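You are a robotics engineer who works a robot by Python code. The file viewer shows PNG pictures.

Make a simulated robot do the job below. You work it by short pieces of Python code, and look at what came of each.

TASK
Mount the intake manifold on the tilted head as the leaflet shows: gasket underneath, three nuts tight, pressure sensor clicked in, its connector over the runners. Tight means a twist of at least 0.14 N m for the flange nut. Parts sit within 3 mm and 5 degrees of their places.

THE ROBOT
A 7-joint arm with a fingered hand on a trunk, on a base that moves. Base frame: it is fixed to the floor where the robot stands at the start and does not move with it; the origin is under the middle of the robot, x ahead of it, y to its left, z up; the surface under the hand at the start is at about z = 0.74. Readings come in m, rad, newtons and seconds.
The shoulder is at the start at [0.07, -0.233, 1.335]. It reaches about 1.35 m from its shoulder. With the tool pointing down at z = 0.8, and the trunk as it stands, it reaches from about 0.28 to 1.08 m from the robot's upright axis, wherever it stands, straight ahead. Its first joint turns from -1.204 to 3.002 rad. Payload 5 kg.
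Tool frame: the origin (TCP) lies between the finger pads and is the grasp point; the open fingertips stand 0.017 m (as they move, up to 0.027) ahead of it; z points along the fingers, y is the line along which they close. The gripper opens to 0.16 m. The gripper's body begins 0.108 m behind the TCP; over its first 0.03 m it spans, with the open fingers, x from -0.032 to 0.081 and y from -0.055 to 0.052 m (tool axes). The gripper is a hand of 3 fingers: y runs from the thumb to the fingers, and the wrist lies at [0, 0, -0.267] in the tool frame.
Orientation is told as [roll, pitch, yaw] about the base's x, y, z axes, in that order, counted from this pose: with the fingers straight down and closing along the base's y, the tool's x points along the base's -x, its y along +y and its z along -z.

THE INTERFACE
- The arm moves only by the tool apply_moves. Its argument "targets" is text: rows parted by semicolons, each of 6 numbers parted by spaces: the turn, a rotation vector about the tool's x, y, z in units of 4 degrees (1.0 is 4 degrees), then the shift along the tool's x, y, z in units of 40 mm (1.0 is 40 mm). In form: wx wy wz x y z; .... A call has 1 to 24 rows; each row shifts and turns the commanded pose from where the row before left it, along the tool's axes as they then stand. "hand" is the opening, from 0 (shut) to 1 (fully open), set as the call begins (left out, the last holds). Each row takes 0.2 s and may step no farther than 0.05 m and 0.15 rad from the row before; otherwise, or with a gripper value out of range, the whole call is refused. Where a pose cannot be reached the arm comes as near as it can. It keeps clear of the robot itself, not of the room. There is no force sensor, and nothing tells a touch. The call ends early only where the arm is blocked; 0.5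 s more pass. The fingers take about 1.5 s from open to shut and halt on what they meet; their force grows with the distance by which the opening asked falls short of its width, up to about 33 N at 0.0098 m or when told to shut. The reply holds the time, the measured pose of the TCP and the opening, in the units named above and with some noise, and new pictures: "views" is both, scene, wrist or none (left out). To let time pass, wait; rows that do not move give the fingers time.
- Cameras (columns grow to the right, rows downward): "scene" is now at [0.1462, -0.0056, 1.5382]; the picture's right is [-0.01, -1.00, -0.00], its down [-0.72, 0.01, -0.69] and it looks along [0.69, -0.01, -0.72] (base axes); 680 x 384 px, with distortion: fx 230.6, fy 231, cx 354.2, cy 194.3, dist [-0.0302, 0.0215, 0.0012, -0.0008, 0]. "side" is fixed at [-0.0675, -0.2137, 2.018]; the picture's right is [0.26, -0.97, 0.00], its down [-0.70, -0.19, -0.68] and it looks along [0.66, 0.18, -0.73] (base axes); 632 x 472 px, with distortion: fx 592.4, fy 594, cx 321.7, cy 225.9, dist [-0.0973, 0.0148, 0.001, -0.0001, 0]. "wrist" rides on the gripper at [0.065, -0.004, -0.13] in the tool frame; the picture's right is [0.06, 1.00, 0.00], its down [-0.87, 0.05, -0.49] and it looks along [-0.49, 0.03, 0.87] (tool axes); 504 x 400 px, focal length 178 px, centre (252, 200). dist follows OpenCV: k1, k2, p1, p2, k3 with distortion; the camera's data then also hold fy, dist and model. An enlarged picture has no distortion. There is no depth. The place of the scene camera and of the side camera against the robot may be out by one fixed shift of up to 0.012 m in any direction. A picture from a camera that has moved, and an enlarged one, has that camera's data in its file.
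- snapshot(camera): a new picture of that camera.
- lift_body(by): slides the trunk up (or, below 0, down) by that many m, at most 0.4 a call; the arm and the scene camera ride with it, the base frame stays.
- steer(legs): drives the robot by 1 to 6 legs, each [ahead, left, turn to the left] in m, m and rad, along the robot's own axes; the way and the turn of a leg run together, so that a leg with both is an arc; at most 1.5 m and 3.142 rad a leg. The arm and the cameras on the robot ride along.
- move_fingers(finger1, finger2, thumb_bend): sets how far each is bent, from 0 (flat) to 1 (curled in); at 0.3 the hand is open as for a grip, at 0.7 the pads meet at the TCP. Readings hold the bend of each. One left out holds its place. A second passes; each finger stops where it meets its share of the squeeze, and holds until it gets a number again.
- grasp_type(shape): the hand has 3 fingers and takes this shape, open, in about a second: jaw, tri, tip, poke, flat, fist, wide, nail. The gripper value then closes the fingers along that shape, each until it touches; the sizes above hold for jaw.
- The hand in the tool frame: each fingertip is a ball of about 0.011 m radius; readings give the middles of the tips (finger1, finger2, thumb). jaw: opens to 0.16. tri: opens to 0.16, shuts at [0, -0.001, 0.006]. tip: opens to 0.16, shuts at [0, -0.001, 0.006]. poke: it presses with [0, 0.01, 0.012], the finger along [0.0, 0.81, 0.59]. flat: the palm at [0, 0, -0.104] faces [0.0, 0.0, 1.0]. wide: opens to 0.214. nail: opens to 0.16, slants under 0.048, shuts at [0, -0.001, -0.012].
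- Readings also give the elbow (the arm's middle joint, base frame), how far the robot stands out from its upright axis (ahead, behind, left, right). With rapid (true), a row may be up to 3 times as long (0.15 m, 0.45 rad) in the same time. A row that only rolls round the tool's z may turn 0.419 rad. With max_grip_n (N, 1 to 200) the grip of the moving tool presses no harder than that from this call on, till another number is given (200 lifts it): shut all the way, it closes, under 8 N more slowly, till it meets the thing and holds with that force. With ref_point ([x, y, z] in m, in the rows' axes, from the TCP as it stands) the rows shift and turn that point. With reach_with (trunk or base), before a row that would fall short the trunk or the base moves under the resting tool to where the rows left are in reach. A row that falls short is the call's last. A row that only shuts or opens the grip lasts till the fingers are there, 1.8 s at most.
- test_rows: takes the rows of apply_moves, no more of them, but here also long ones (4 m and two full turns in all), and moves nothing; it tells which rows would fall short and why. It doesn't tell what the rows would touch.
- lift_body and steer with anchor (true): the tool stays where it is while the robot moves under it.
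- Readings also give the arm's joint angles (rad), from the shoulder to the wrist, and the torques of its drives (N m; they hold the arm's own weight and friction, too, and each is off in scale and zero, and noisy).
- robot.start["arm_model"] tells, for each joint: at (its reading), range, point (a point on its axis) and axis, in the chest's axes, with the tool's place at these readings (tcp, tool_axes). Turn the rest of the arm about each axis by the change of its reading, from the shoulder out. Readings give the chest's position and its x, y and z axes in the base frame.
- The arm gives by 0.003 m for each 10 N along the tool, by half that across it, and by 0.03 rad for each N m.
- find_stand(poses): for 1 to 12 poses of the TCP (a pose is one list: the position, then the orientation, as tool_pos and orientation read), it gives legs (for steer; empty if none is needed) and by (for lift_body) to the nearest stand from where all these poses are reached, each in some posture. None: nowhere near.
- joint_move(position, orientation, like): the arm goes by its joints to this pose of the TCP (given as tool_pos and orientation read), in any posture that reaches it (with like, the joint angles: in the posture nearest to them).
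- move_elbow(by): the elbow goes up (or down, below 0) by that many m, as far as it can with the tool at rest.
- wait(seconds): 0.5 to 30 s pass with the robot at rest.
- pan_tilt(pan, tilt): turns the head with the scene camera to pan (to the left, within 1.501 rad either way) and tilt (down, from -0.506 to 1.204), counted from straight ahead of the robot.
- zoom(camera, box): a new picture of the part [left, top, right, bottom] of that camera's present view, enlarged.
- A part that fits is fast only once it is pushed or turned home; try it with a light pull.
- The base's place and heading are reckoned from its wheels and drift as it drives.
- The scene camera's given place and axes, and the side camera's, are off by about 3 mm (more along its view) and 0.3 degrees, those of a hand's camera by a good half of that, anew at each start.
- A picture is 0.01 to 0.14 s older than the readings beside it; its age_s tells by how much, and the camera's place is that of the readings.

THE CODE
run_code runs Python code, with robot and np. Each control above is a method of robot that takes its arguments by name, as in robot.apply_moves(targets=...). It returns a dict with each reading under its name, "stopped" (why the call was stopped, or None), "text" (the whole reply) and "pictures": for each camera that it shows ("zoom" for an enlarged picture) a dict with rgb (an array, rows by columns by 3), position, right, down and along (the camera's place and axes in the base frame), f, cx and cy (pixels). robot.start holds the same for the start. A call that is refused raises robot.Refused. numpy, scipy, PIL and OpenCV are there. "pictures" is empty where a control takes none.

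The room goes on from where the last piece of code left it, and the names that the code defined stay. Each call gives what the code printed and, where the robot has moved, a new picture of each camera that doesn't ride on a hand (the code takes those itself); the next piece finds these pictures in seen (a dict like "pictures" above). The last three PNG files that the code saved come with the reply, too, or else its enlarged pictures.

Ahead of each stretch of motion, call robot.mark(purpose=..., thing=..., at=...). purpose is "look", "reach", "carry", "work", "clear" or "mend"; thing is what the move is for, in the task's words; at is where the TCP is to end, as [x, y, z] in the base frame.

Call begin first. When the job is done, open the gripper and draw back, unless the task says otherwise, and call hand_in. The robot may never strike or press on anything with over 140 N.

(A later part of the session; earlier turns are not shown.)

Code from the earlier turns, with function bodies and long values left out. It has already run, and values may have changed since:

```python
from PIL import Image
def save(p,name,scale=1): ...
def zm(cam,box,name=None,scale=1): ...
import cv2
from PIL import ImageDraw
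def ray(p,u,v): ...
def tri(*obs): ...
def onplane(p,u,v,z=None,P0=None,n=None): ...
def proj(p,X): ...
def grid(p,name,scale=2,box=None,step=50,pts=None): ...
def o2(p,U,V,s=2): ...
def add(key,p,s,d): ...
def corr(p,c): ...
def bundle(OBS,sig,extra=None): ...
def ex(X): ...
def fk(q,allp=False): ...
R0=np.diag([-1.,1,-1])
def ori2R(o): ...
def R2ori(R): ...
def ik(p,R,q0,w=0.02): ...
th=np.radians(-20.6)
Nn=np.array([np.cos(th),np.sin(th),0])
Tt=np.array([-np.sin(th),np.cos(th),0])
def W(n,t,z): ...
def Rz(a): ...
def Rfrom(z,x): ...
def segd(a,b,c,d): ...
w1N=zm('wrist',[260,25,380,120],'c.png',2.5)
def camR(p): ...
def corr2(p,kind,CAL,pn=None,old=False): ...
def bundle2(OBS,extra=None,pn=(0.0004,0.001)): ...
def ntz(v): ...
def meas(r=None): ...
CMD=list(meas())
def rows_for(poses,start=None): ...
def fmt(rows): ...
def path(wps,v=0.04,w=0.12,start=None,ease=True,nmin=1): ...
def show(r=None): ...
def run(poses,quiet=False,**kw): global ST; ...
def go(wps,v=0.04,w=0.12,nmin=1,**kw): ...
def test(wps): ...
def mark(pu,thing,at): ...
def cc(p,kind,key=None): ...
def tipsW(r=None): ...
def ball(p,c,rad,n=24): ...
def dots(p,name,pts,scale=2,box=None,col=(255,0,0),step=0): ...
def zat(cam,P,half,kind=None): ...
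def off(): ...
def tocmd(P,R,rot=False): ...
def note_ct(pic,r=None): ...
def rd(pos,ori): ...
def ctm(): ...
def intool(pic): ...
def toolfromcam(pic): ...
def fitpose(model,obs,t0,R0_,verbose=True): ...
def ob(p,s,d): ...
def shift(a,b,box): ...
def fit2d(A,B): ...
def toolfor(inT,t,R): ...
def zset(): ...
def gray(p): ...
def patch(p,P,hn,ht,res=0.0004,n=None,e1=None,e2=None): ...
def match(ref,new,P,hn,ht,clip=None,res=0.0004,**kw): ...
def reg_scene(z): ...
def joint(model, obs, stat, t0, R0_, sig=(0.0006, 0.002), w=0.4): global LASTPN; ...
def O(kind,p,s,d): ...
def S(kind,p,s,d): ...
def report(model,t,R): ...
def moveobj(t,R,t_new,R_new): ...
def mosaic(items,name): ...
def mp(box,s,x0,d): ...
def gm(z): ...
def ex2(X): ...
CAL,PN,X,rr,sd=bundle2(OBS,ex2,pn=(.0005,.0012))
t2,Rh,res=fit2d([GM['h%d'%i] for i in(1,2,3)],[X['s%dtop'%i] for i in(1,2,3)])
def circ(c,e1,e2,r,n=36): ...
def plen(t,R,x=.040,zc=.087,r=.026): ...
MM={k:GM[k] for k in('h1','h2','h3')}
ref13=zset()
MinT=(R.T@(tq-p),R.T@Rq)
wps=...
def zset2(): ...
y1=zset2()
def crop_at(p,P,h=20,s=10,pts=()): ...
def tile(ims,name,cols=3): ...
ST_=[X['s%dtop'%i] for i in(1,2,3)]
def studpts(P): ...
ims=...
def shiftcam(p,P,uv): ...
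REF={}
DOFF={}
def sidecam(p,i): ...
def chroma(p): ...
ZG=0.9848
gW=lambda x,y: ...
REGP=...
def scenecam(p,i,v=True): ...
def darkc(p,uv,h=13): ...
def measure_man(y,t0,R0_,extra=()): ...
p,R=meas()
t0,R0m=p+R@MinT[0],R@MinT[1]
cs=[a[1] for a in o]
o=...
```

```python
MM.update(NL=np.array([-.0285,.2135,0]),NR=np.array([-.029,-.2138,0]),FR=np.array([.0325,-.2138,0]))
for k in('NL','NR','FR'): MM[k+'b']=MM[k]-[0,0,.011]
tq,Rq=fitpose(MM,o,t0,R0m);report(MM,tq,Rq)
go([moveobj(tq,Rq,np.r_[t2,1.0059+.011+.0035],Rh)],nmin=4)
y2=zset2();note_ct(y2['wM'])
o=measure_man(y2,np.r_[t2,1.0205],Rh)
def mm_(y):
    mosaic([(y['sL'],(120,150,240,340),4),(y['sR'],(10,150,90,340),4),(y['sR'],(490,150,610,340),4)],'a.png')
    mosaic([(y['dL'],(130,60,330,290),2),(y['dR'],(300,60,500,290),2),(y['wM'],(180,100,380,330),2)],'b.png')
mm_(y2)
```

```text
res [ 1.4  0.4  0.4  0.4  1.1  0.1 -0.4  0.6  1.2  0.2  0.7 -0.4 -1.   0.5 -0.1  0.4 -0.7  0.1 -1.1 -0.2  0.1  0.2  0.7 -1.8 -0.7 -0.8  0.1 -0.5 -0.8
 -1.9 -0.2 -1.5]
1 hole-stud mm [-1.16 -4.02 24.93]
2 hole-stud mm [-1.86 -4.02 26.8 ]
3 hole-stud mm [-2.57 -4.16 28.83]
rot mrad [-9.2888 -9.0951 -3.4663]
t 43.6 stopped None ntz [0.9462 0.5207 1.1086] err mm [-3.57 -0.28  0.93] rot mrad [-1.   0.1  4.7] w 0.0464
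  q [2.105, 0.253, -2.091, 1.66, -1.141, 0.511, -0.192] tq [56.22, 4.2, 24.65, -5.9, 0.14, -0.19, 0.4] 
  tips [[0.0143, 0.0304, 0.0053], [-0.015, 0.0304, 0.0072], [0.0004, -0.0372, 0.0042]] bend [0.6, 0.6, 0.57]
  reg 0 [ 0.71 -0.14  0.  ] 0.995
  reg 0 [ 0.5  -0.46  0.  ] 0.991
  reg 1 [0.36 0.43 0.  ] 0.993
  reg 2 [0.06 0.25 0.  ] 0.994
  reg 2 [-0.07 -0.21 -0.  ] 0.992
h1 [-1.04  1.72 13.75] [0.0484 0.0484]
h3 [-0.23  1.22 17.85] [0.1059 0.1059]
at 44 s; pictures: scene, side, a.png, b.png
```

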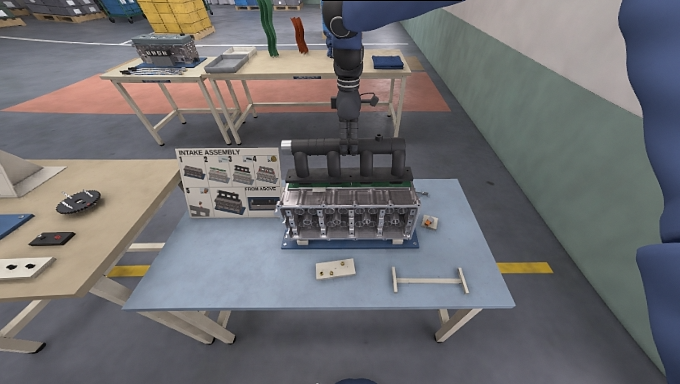

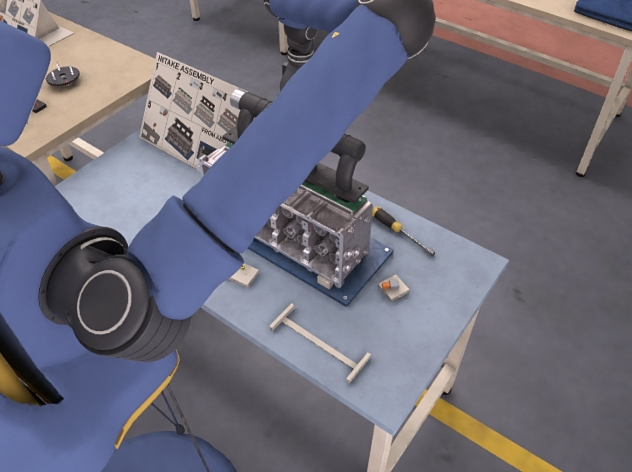

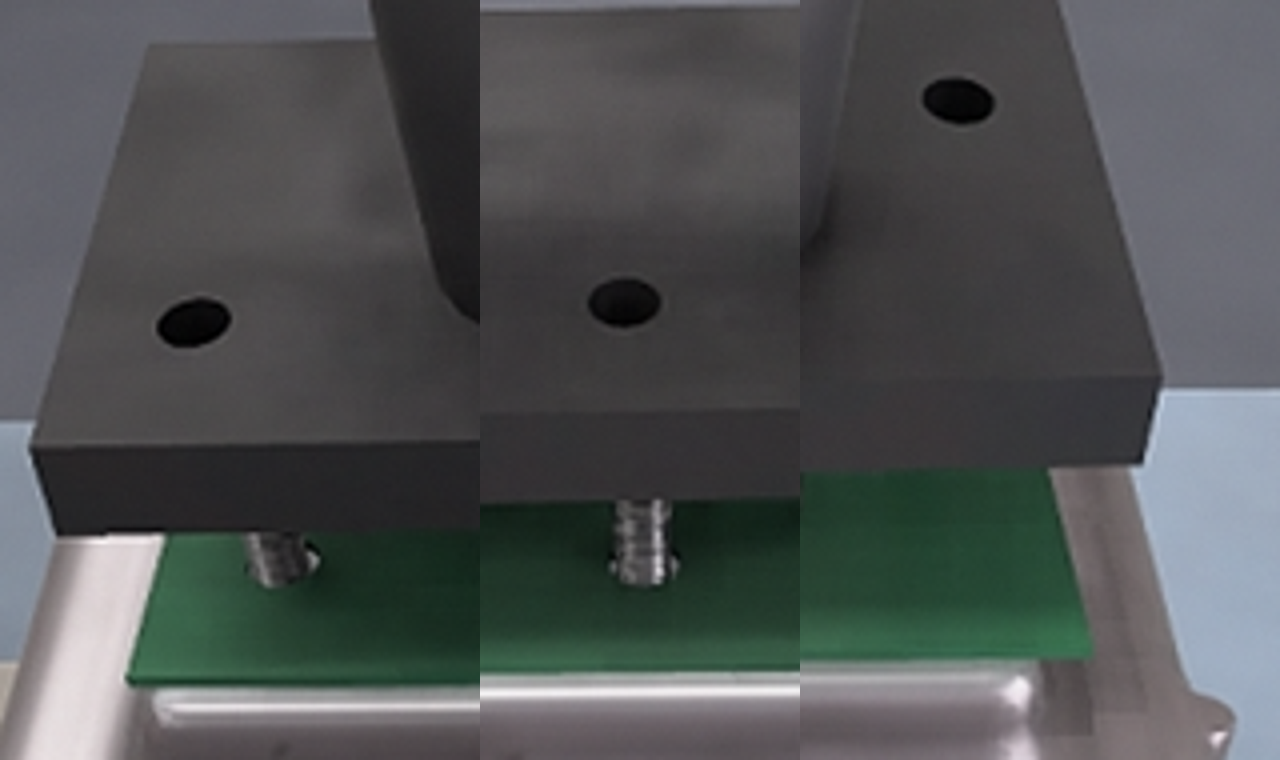

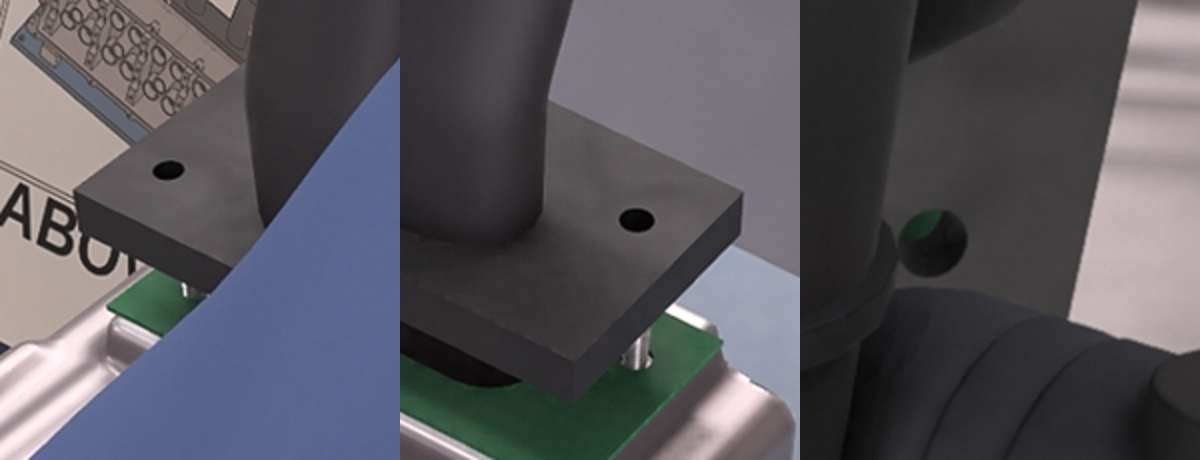

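```python
c0=np.r_[t2,1.02]
def trim(dn,dt,dz,yaw=0,c=None):
    c=CMD[0] if c is None else c
    return (c+Rz(yaw)@(CMD[0]-c)+W(dn,dt,dz),Rz(yaw)@CMD[1])
go([trim(.0007,-.0015,-.0015,-.002,c0)],nmin=2)
y3=zset2();note_ct(y3['wM'])
o=measure_man(y3,np.r_[t2,1.0205],Rh)
```

```text
t 44.5 stopped None ntz [0.9477 0.5188 1.1058] err mm [-2.8  -0.6  -0.37] rot mrad [-1.   0.1  6.7] w 0.0464
  q [2.101, 0.255, -2.093, 1.662, -1.141, 0.508, -0.194] tq [57.14, 4.59, 25.5, -5.52, 0.37, -0.15, 0.37] 
  tips [[0.0143, 0.0304, 0.0053], [-0.015, 0.0304, 0.0072], [0.0001, -0.0381, 0.0048]] bend [0.6, 0.6, 0.57]
  reg 0 [ 0.72 -0.16  0.  ] 0.995
  reg 0 [ 0.41 -0.51  0.  ] 0.965
  reg 1 [0.33 0.43 0.  ] 0.991
  reg 2 [0.07 0.17 0.  ] 0.994
  reg 2 [-0.14 -0.41 -0.  ] 0.991
h1 [-0.4  -1.2  11.23] [0.0261 0.0261]
h3 [ 0.54 -1.53 15.45] [0.1492 0.1492]
at 44 s; pictures: scene, side, 177_zoom.png, 178_zoom.png, 179_zoom.png
```

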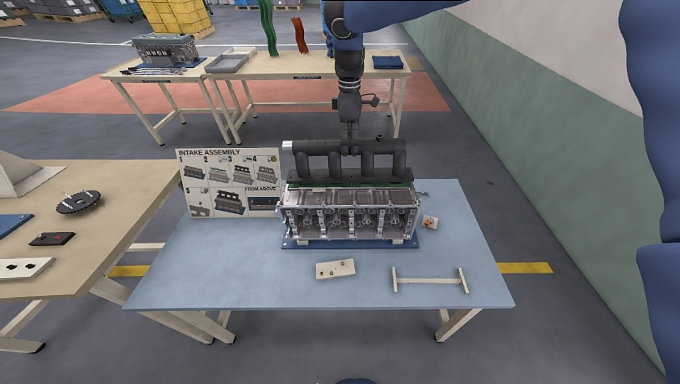

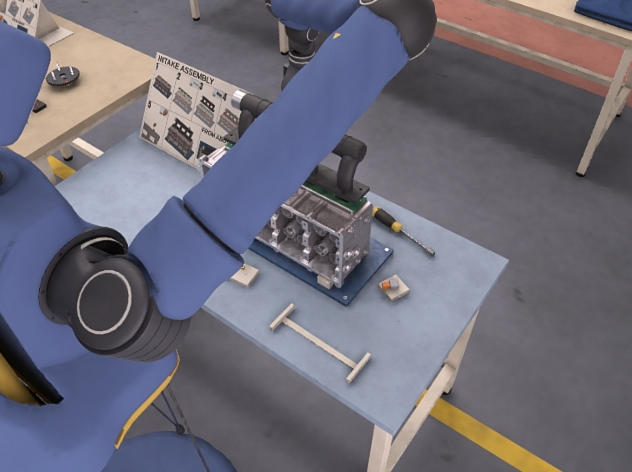

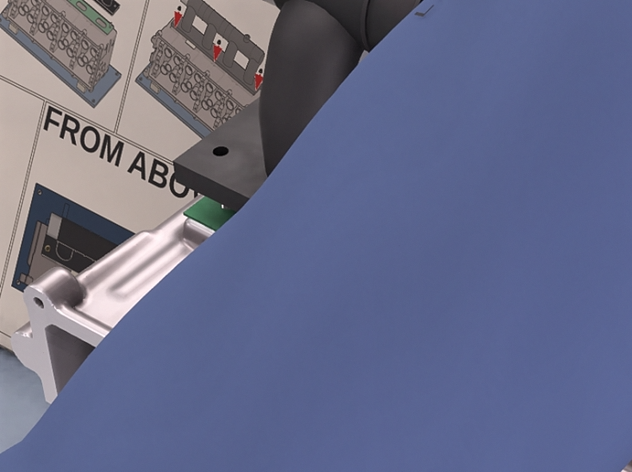

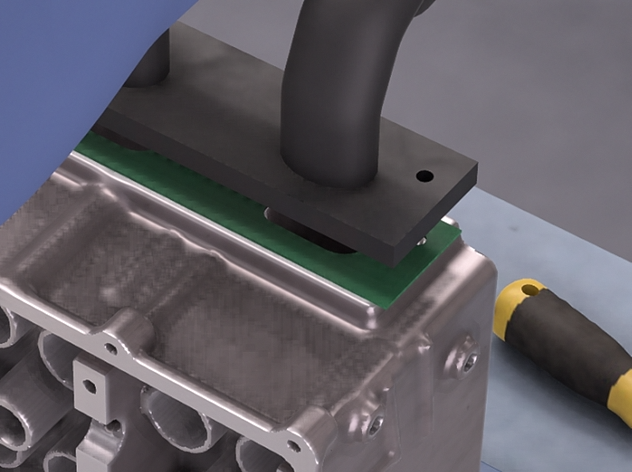

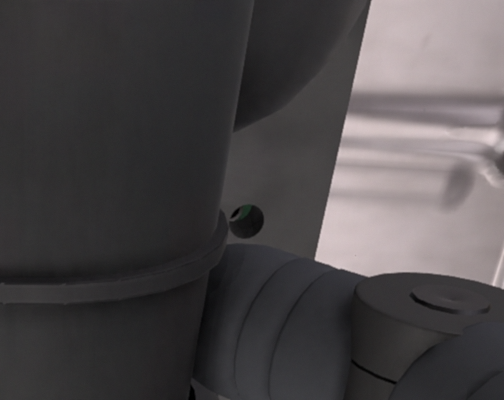

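```python
a=trim(0,.0008,0,-.0015,c0)
run([a]+[(a[0]-[0,0,d],a[1]) for d in(.001,.002,.0032,.0045,.006,.0075)],views='none')
y4=zset2();note_ct(y4['wM'])
o=measure_man(y4,np.r_[t2,1.0125],Rh);mm_(y4)
```

```text
t 46.2 stopped None ntz [0.9482 0.5205 1.0991] err mm [-2.26  0.36  0.43] rot mrad [-3.  -0.9  2.2] w 0.0465
  q [2.093, 0.253, -2.093, 1.658, -1.138, 0.499, -0.187] tq [57.65, 3.39, 25.26, -5.32, 0.47, -0.48, 0.62] 
  tips [[0.0143, 0.0304, 0.0053], [-0.0157, 0.0306, 0.0062], [0.0001, -0.0381, 0.0048]] bend [0.6, 0.6, 0.57]
  reg 0 [ 0.56 -0.2   0.  ] 0.992
  reg 0 [ 0.28 -0.51  0.  ] 0.845
  reg 1 [0.06 0.16 0.  ] 0.856
  reg 2 [0.04 0.28 0.  ] 0.996
  reg 2 [-0.34  0.1   0.  ] 0.912
h1 [1.53 0.92 5.55] [0.0177 0.0177]
h3 [0.57 0.3  8.82] [0.1666 0.1666]
at 46 s; pictures: scene, side, a.png, b.png
```

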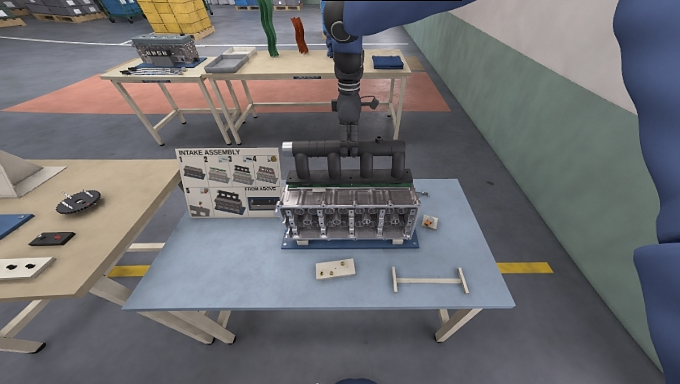

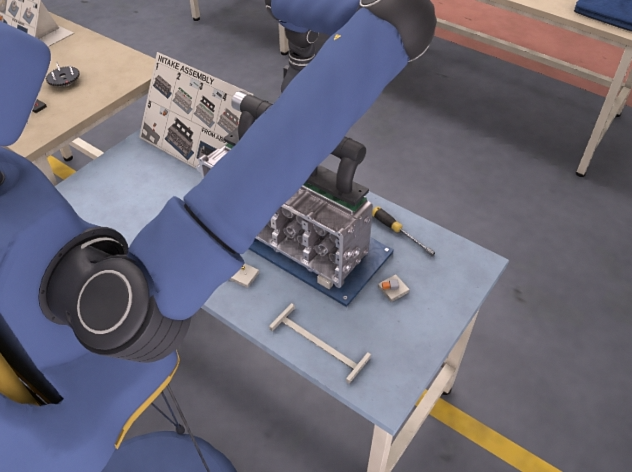

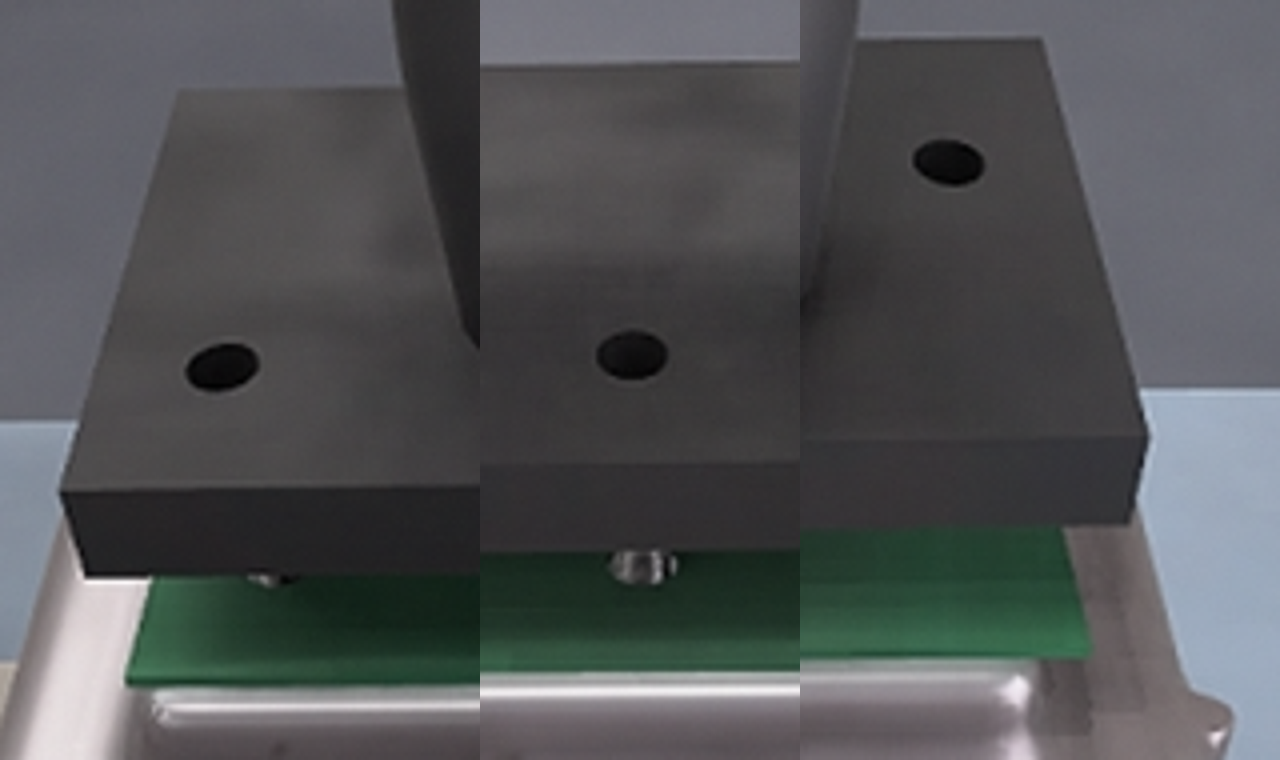

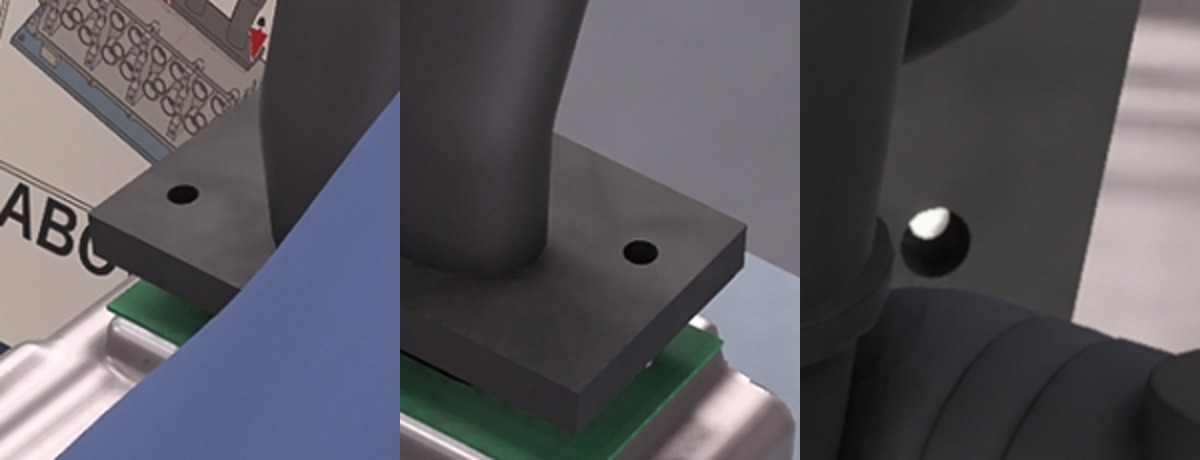

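```python
a=trim(-.0005,-.0003,0,.001,c0)
run([(a[0]-[0,0,d],a[1]) for d in(.002,.0045,.007,.0095,.012,.0145,.0165,.018,.0188)],views='none')
y5=zset2();note_ct(y5['wM']);mm_(y5)
```

```text
t 48.5 stopped None ntz [0.9486 0.5209 1.0988] err mm [-1.37  0.98 18.93] rot mrad [9.  9.2 1.4] w 0.0401
  q [2.08, 0.255, -2.091, 1.641, -1.136, 0.508, -0.201] tq [27.18, -4.32, 9.48, 4.38, 1.69, -1.1, 0.33] 
  tips [[0.0151, 0.0238, 0.0048], [-0.0141, 0.0238, 0.0045], [0.0001, -0.0298, 0.0027]] bend [0.64, 0.64, 0.59]
at 48 s; pictures: scene, side, a.png, b.png
```

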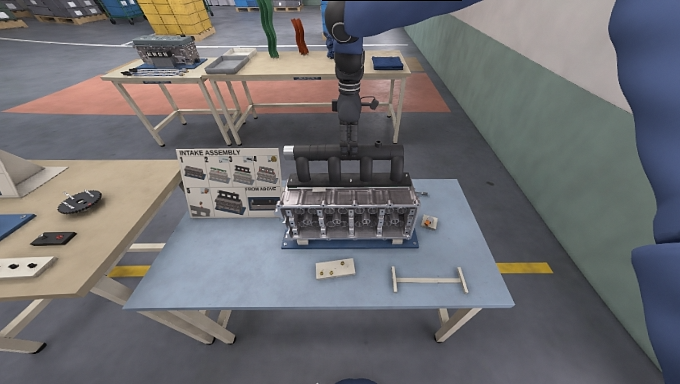

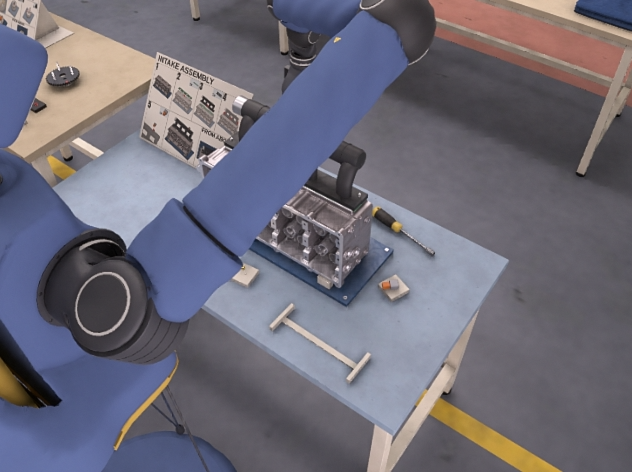

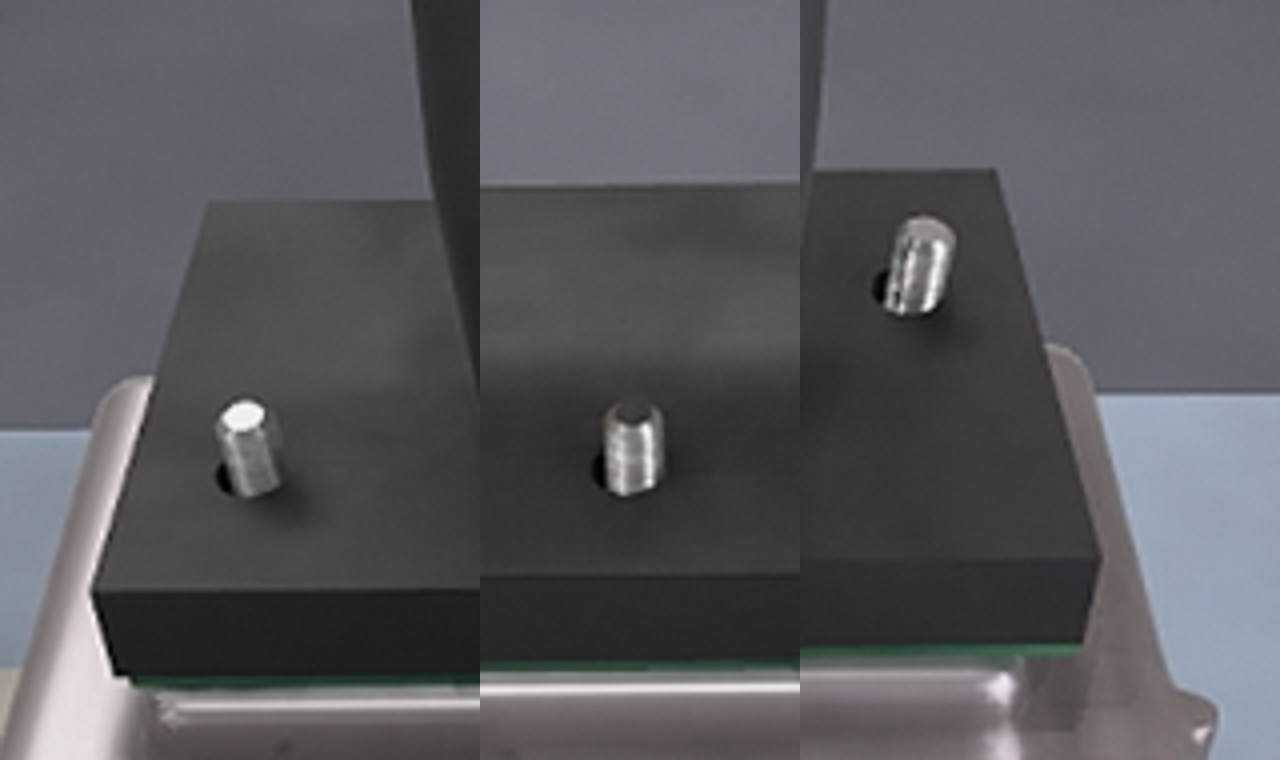

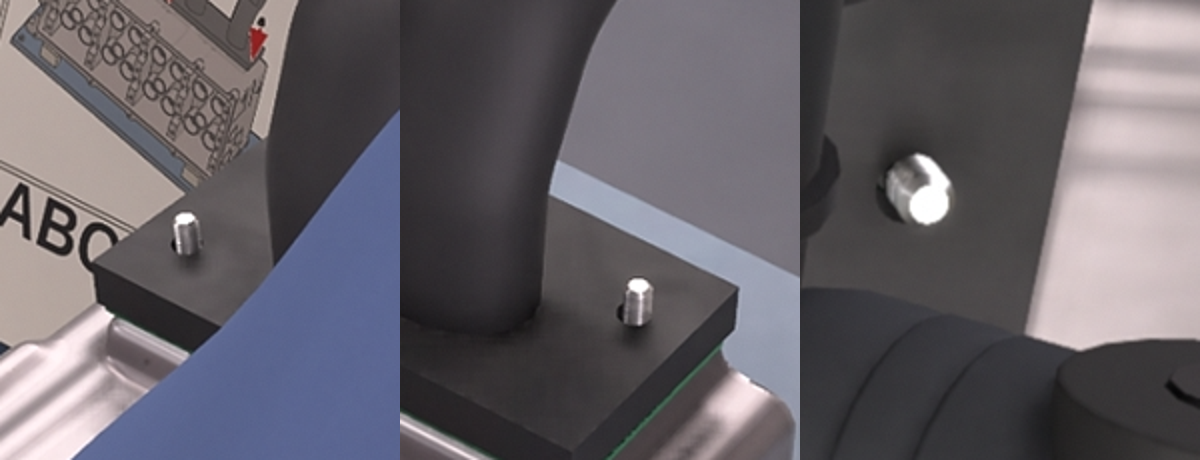

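```python
p,R=meas()
mark('clear','intake manifold',p+W(-.03,0,.07))
run([(CMD[0]+[0,0,.014],CMD[1])]+[(p+[0,0,a],CMD[1]) for a in(.002,.012,.035)]+[(p+W(-.02,.005,.06),CMD[1]),(p+W(-.05,.012,.07),CMD[1])],hand=0.55)
ST=robot.grasp_type(shape='nail');show()
y6=dict(sL=zm('scene',[270,150,350,195]),sR=zm('scene',[345,150,425,195]),all=zm('scene',[265,85,445,205]),dL=zm('side',[195,110,300,189]),dR=zm('side',[290,160,395,239]))
save(y6['all'],'a.png',2)
w16=robot.snapshot(camera='wrist')['pictures']['wrist'];note_ct(w16);save(w16,'b.png',2)
```

```text
t 50.7 stopped None ntz [0.8956 0.5316 1.1725] err mm [-2.97 -1.25  3.7 ] rot mrad [ 1.  -2.8 -1.9] w 0.0879
  q [2.187, 0.278, -2.023, 1.761, -1.178, 0.559, -0.106] tq [47.35, 3.04, 19.84, -4.73, 0.19, -0.46, 0.32] 
  tips [[0.0149, 0.0539, 0.0054], [-0.0148, 0.055, 0.0077], [0.0009, -0.0563, 0.0054]] bend [0.48, 0.48, 0.48]
t 51.6 stopped None ntz [0.8956 0.5316 1.1725] err mm [-2.97 -1.25  3.7 ] rot mrad [ 1.  -2.8 -1.9] w 0.1585
  q [2.187, 0.278, -2.023, 1.761, -1.178, 0.56, -0.106] tq [46.63, 2.72, 21.0, -3.28, 0.2, -0.47, 0.28] 
  tips [[0.0143, 0.0897, 0.0057], [-0.0149, 0.0883, 0.0073], [-0.0001, -0.0912, 0.006]] bend [0.31, 0.31, 0.31]
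at 52 s; pictures: scene, side, a.png, b.png
```

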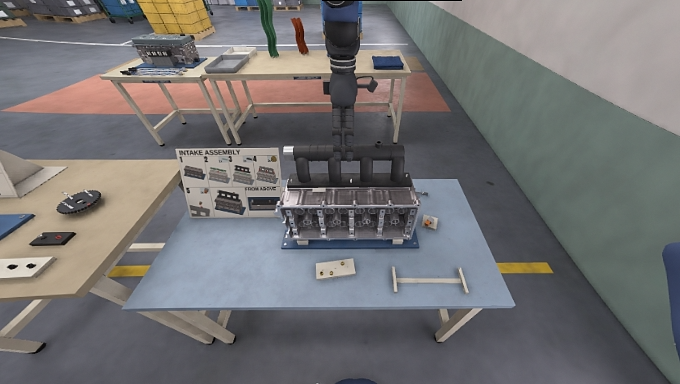

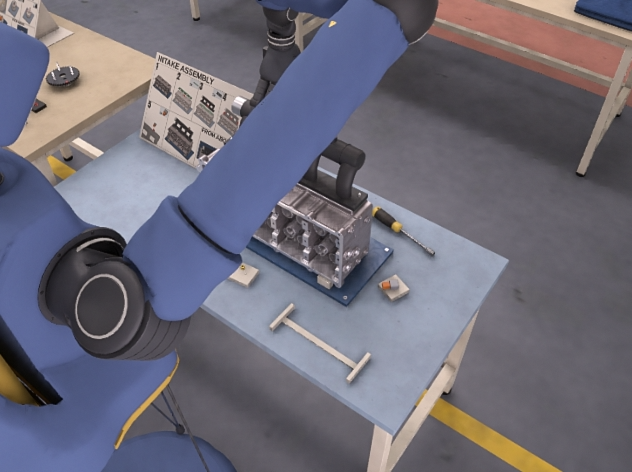

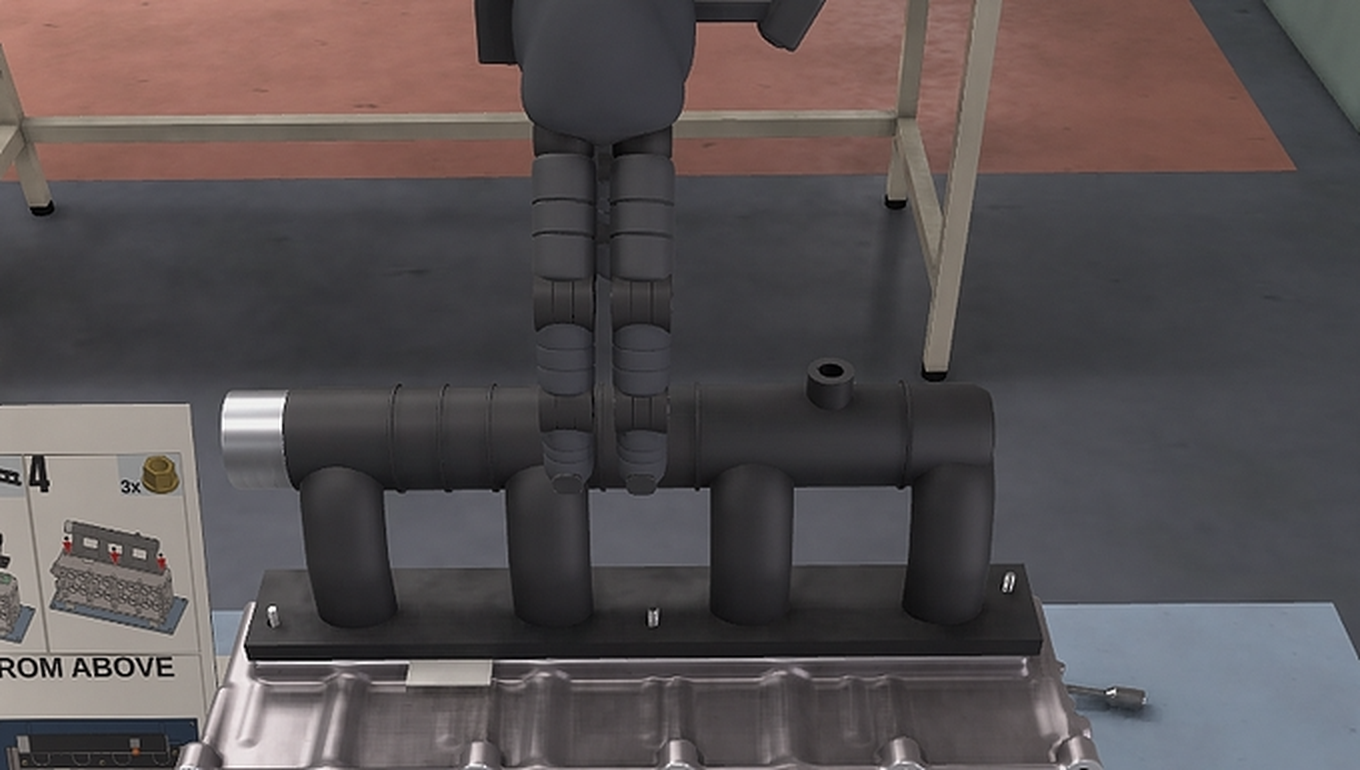

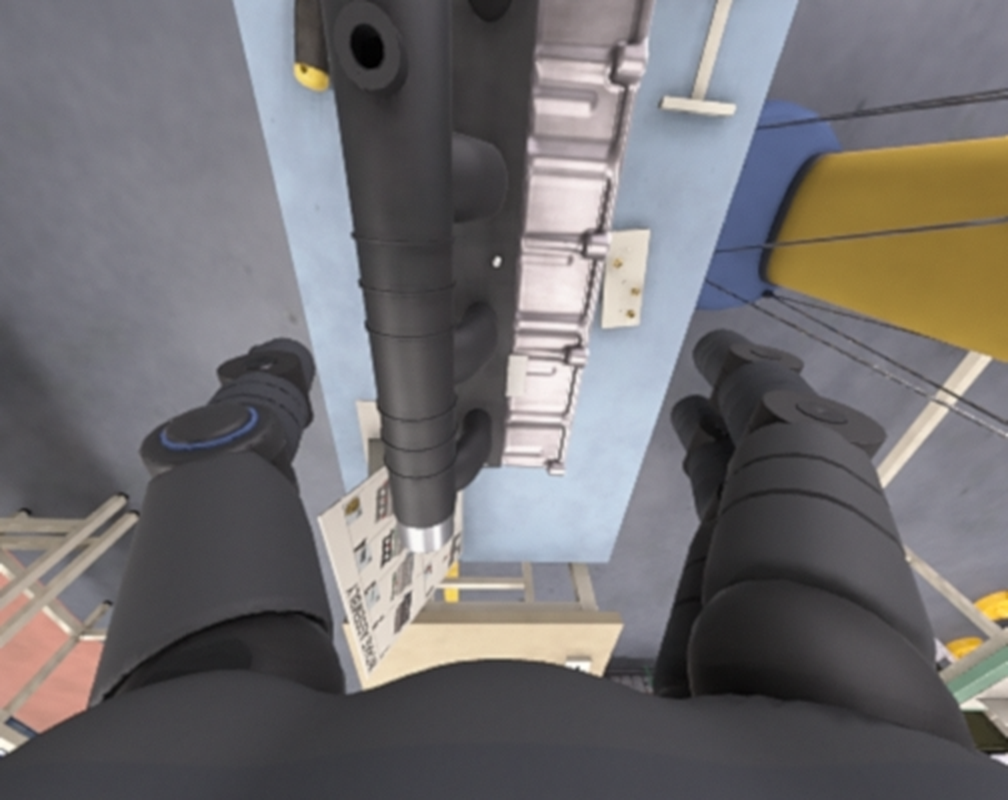

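```python
sN=zm('scene',[308,252,364,284]);save(sN,'a.png',2)
q=cc(w1N,'wrist','wrist1')
for k,uv in {'pin1':(606,331),'pin2':(409,350),'pin3':(216,367)}.items():
    X[k]=onplane(q,(uv[0]+.5)/2.5-.5,(uv[1]+.5)/2.5-.5,z=0.7595);print(k,ntz(X[k]))
for k in('nut1','nut2','nut3','trNR','trFR','trFL','trNL','psNL'): print(k,ntz(X[k]))
wN=zm('wrist',[272,105,356,172]);save(wN,'b.png',2)
```

```text
pin1 [0.6907 0.6191 0.7595]
pin2 [0.6973 0.5745 0.7595]
pin3 [0.7035 0.5305 0.7595]
nut1 [0.6761 0.622  0.7643]
nut2 [0.6776 0.5873 0.7641]
nut3 [0.7138 0.5492 0.7639]
trNR [0.6775 0.5017 0.7555]
trFR [0.7357 0.5101 0.756 ]
trFL [0.7161 0.6476 0.7552]
trNL [0.6578 0.639  0.7557]
psNL [0.7973 0.776  0.7584]
at 52 s; pictures: a.png, b.png
```

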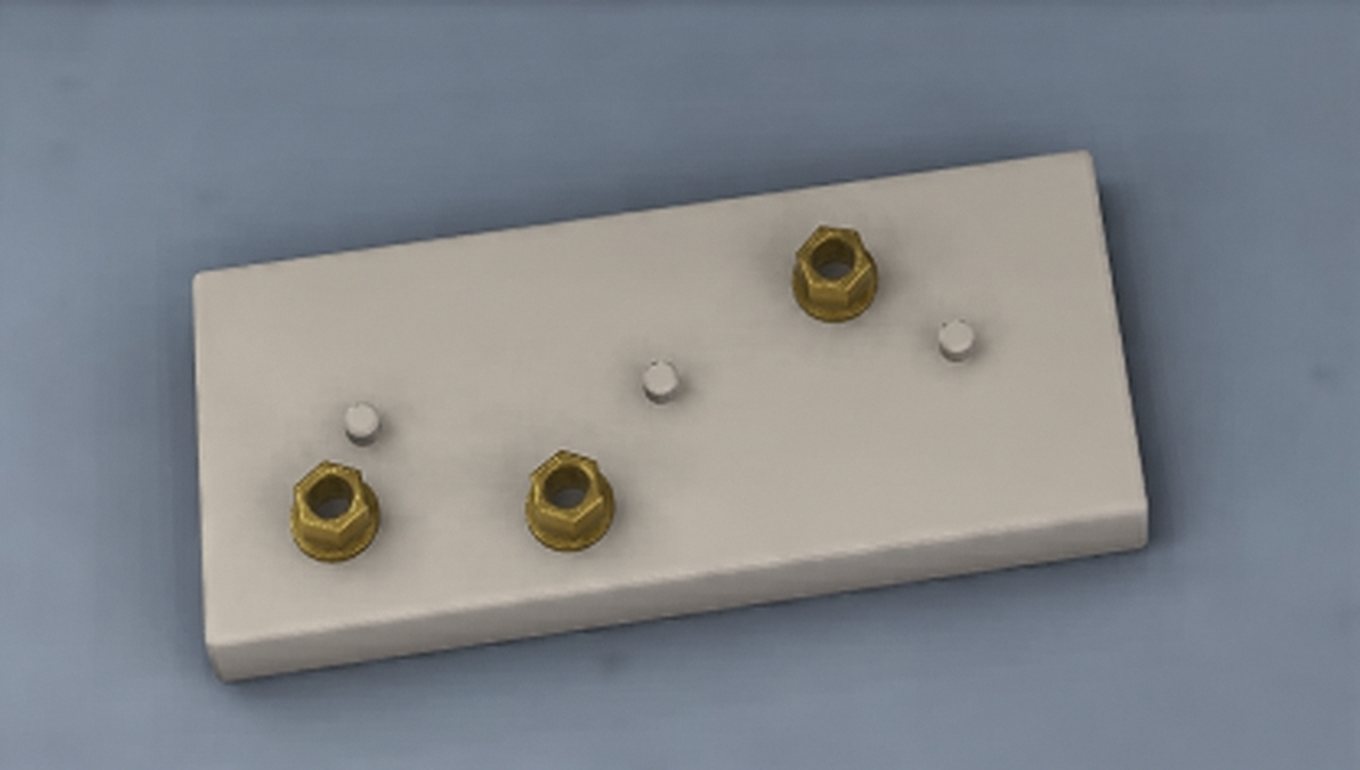

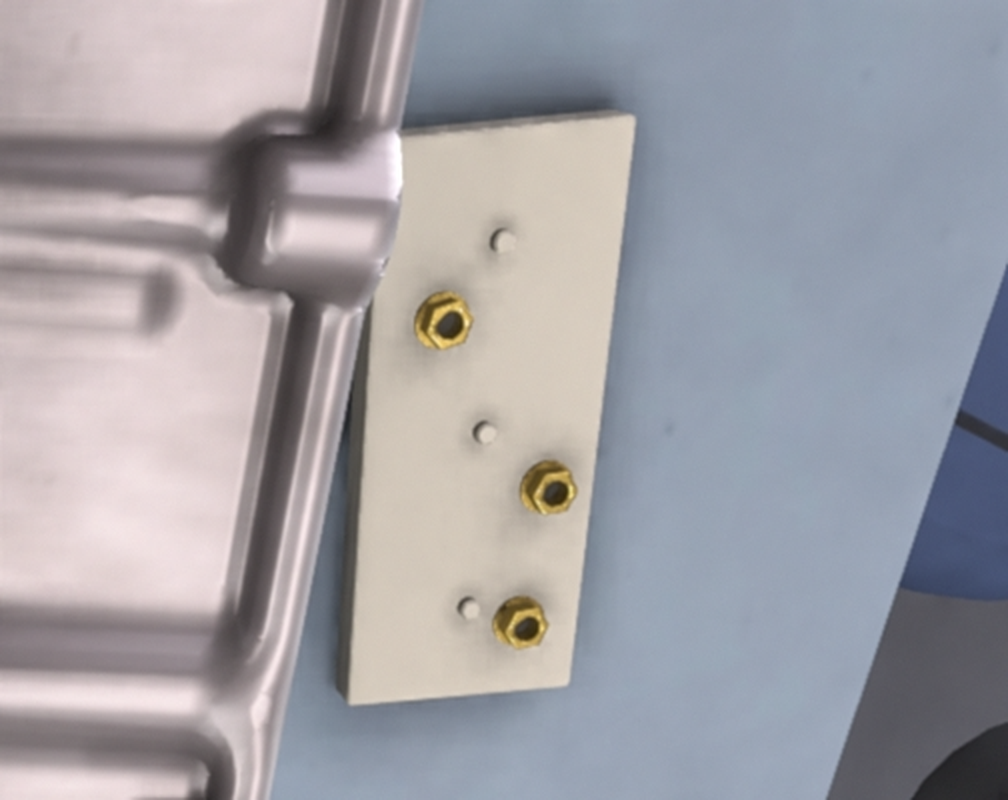

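```python
def Rpsi(deg): return Rz(th+np.radians(deg))@R0
mark('reach','flange nut',X['nut1'])
wps=[(W(.74,.58,1.10),Rpsi(72)),(W(.68,.61,.97),Rpsi(55)),(W(.676,.62,.85),Rpsi(45))]
go(wps,hand=0.15)
w17=robot.snapshot(camera='wrist')['pictures']['wrist'];note_ct(w17);save(w17,'a.png',2.5)
sH=zat('scene',meas()[0]+[0,0,.03],45);save(sH,'b.png',2)
wH=zm('wrist',[167,120,337,255]);save(wH,'c.png',2.5)
```

```text
t 55.3 stopped None ntz [0.676  0.62   0.8483] err mm [-0.01 -0.02 -1.7 ] rot mrad [ 2.1 -2.1  2.1] w 0.0239
  q [1.759, 0.07, -2.061, 2.082, -1.066, -0.063, 1.171] tq [43.32, 4.01, 20.22, 4.94, 0.4, -0.51, 0.46] 
  tips [[0.0152, 0.0234, -0.0124], [-0.0152, 0.0231, -0.0122], [0.0001, -0.0238, -0.0126]] bend [0.69, 0.69, 0.55]
at 55 s; pictures: scene, side, a.png, b.png, c.png
```

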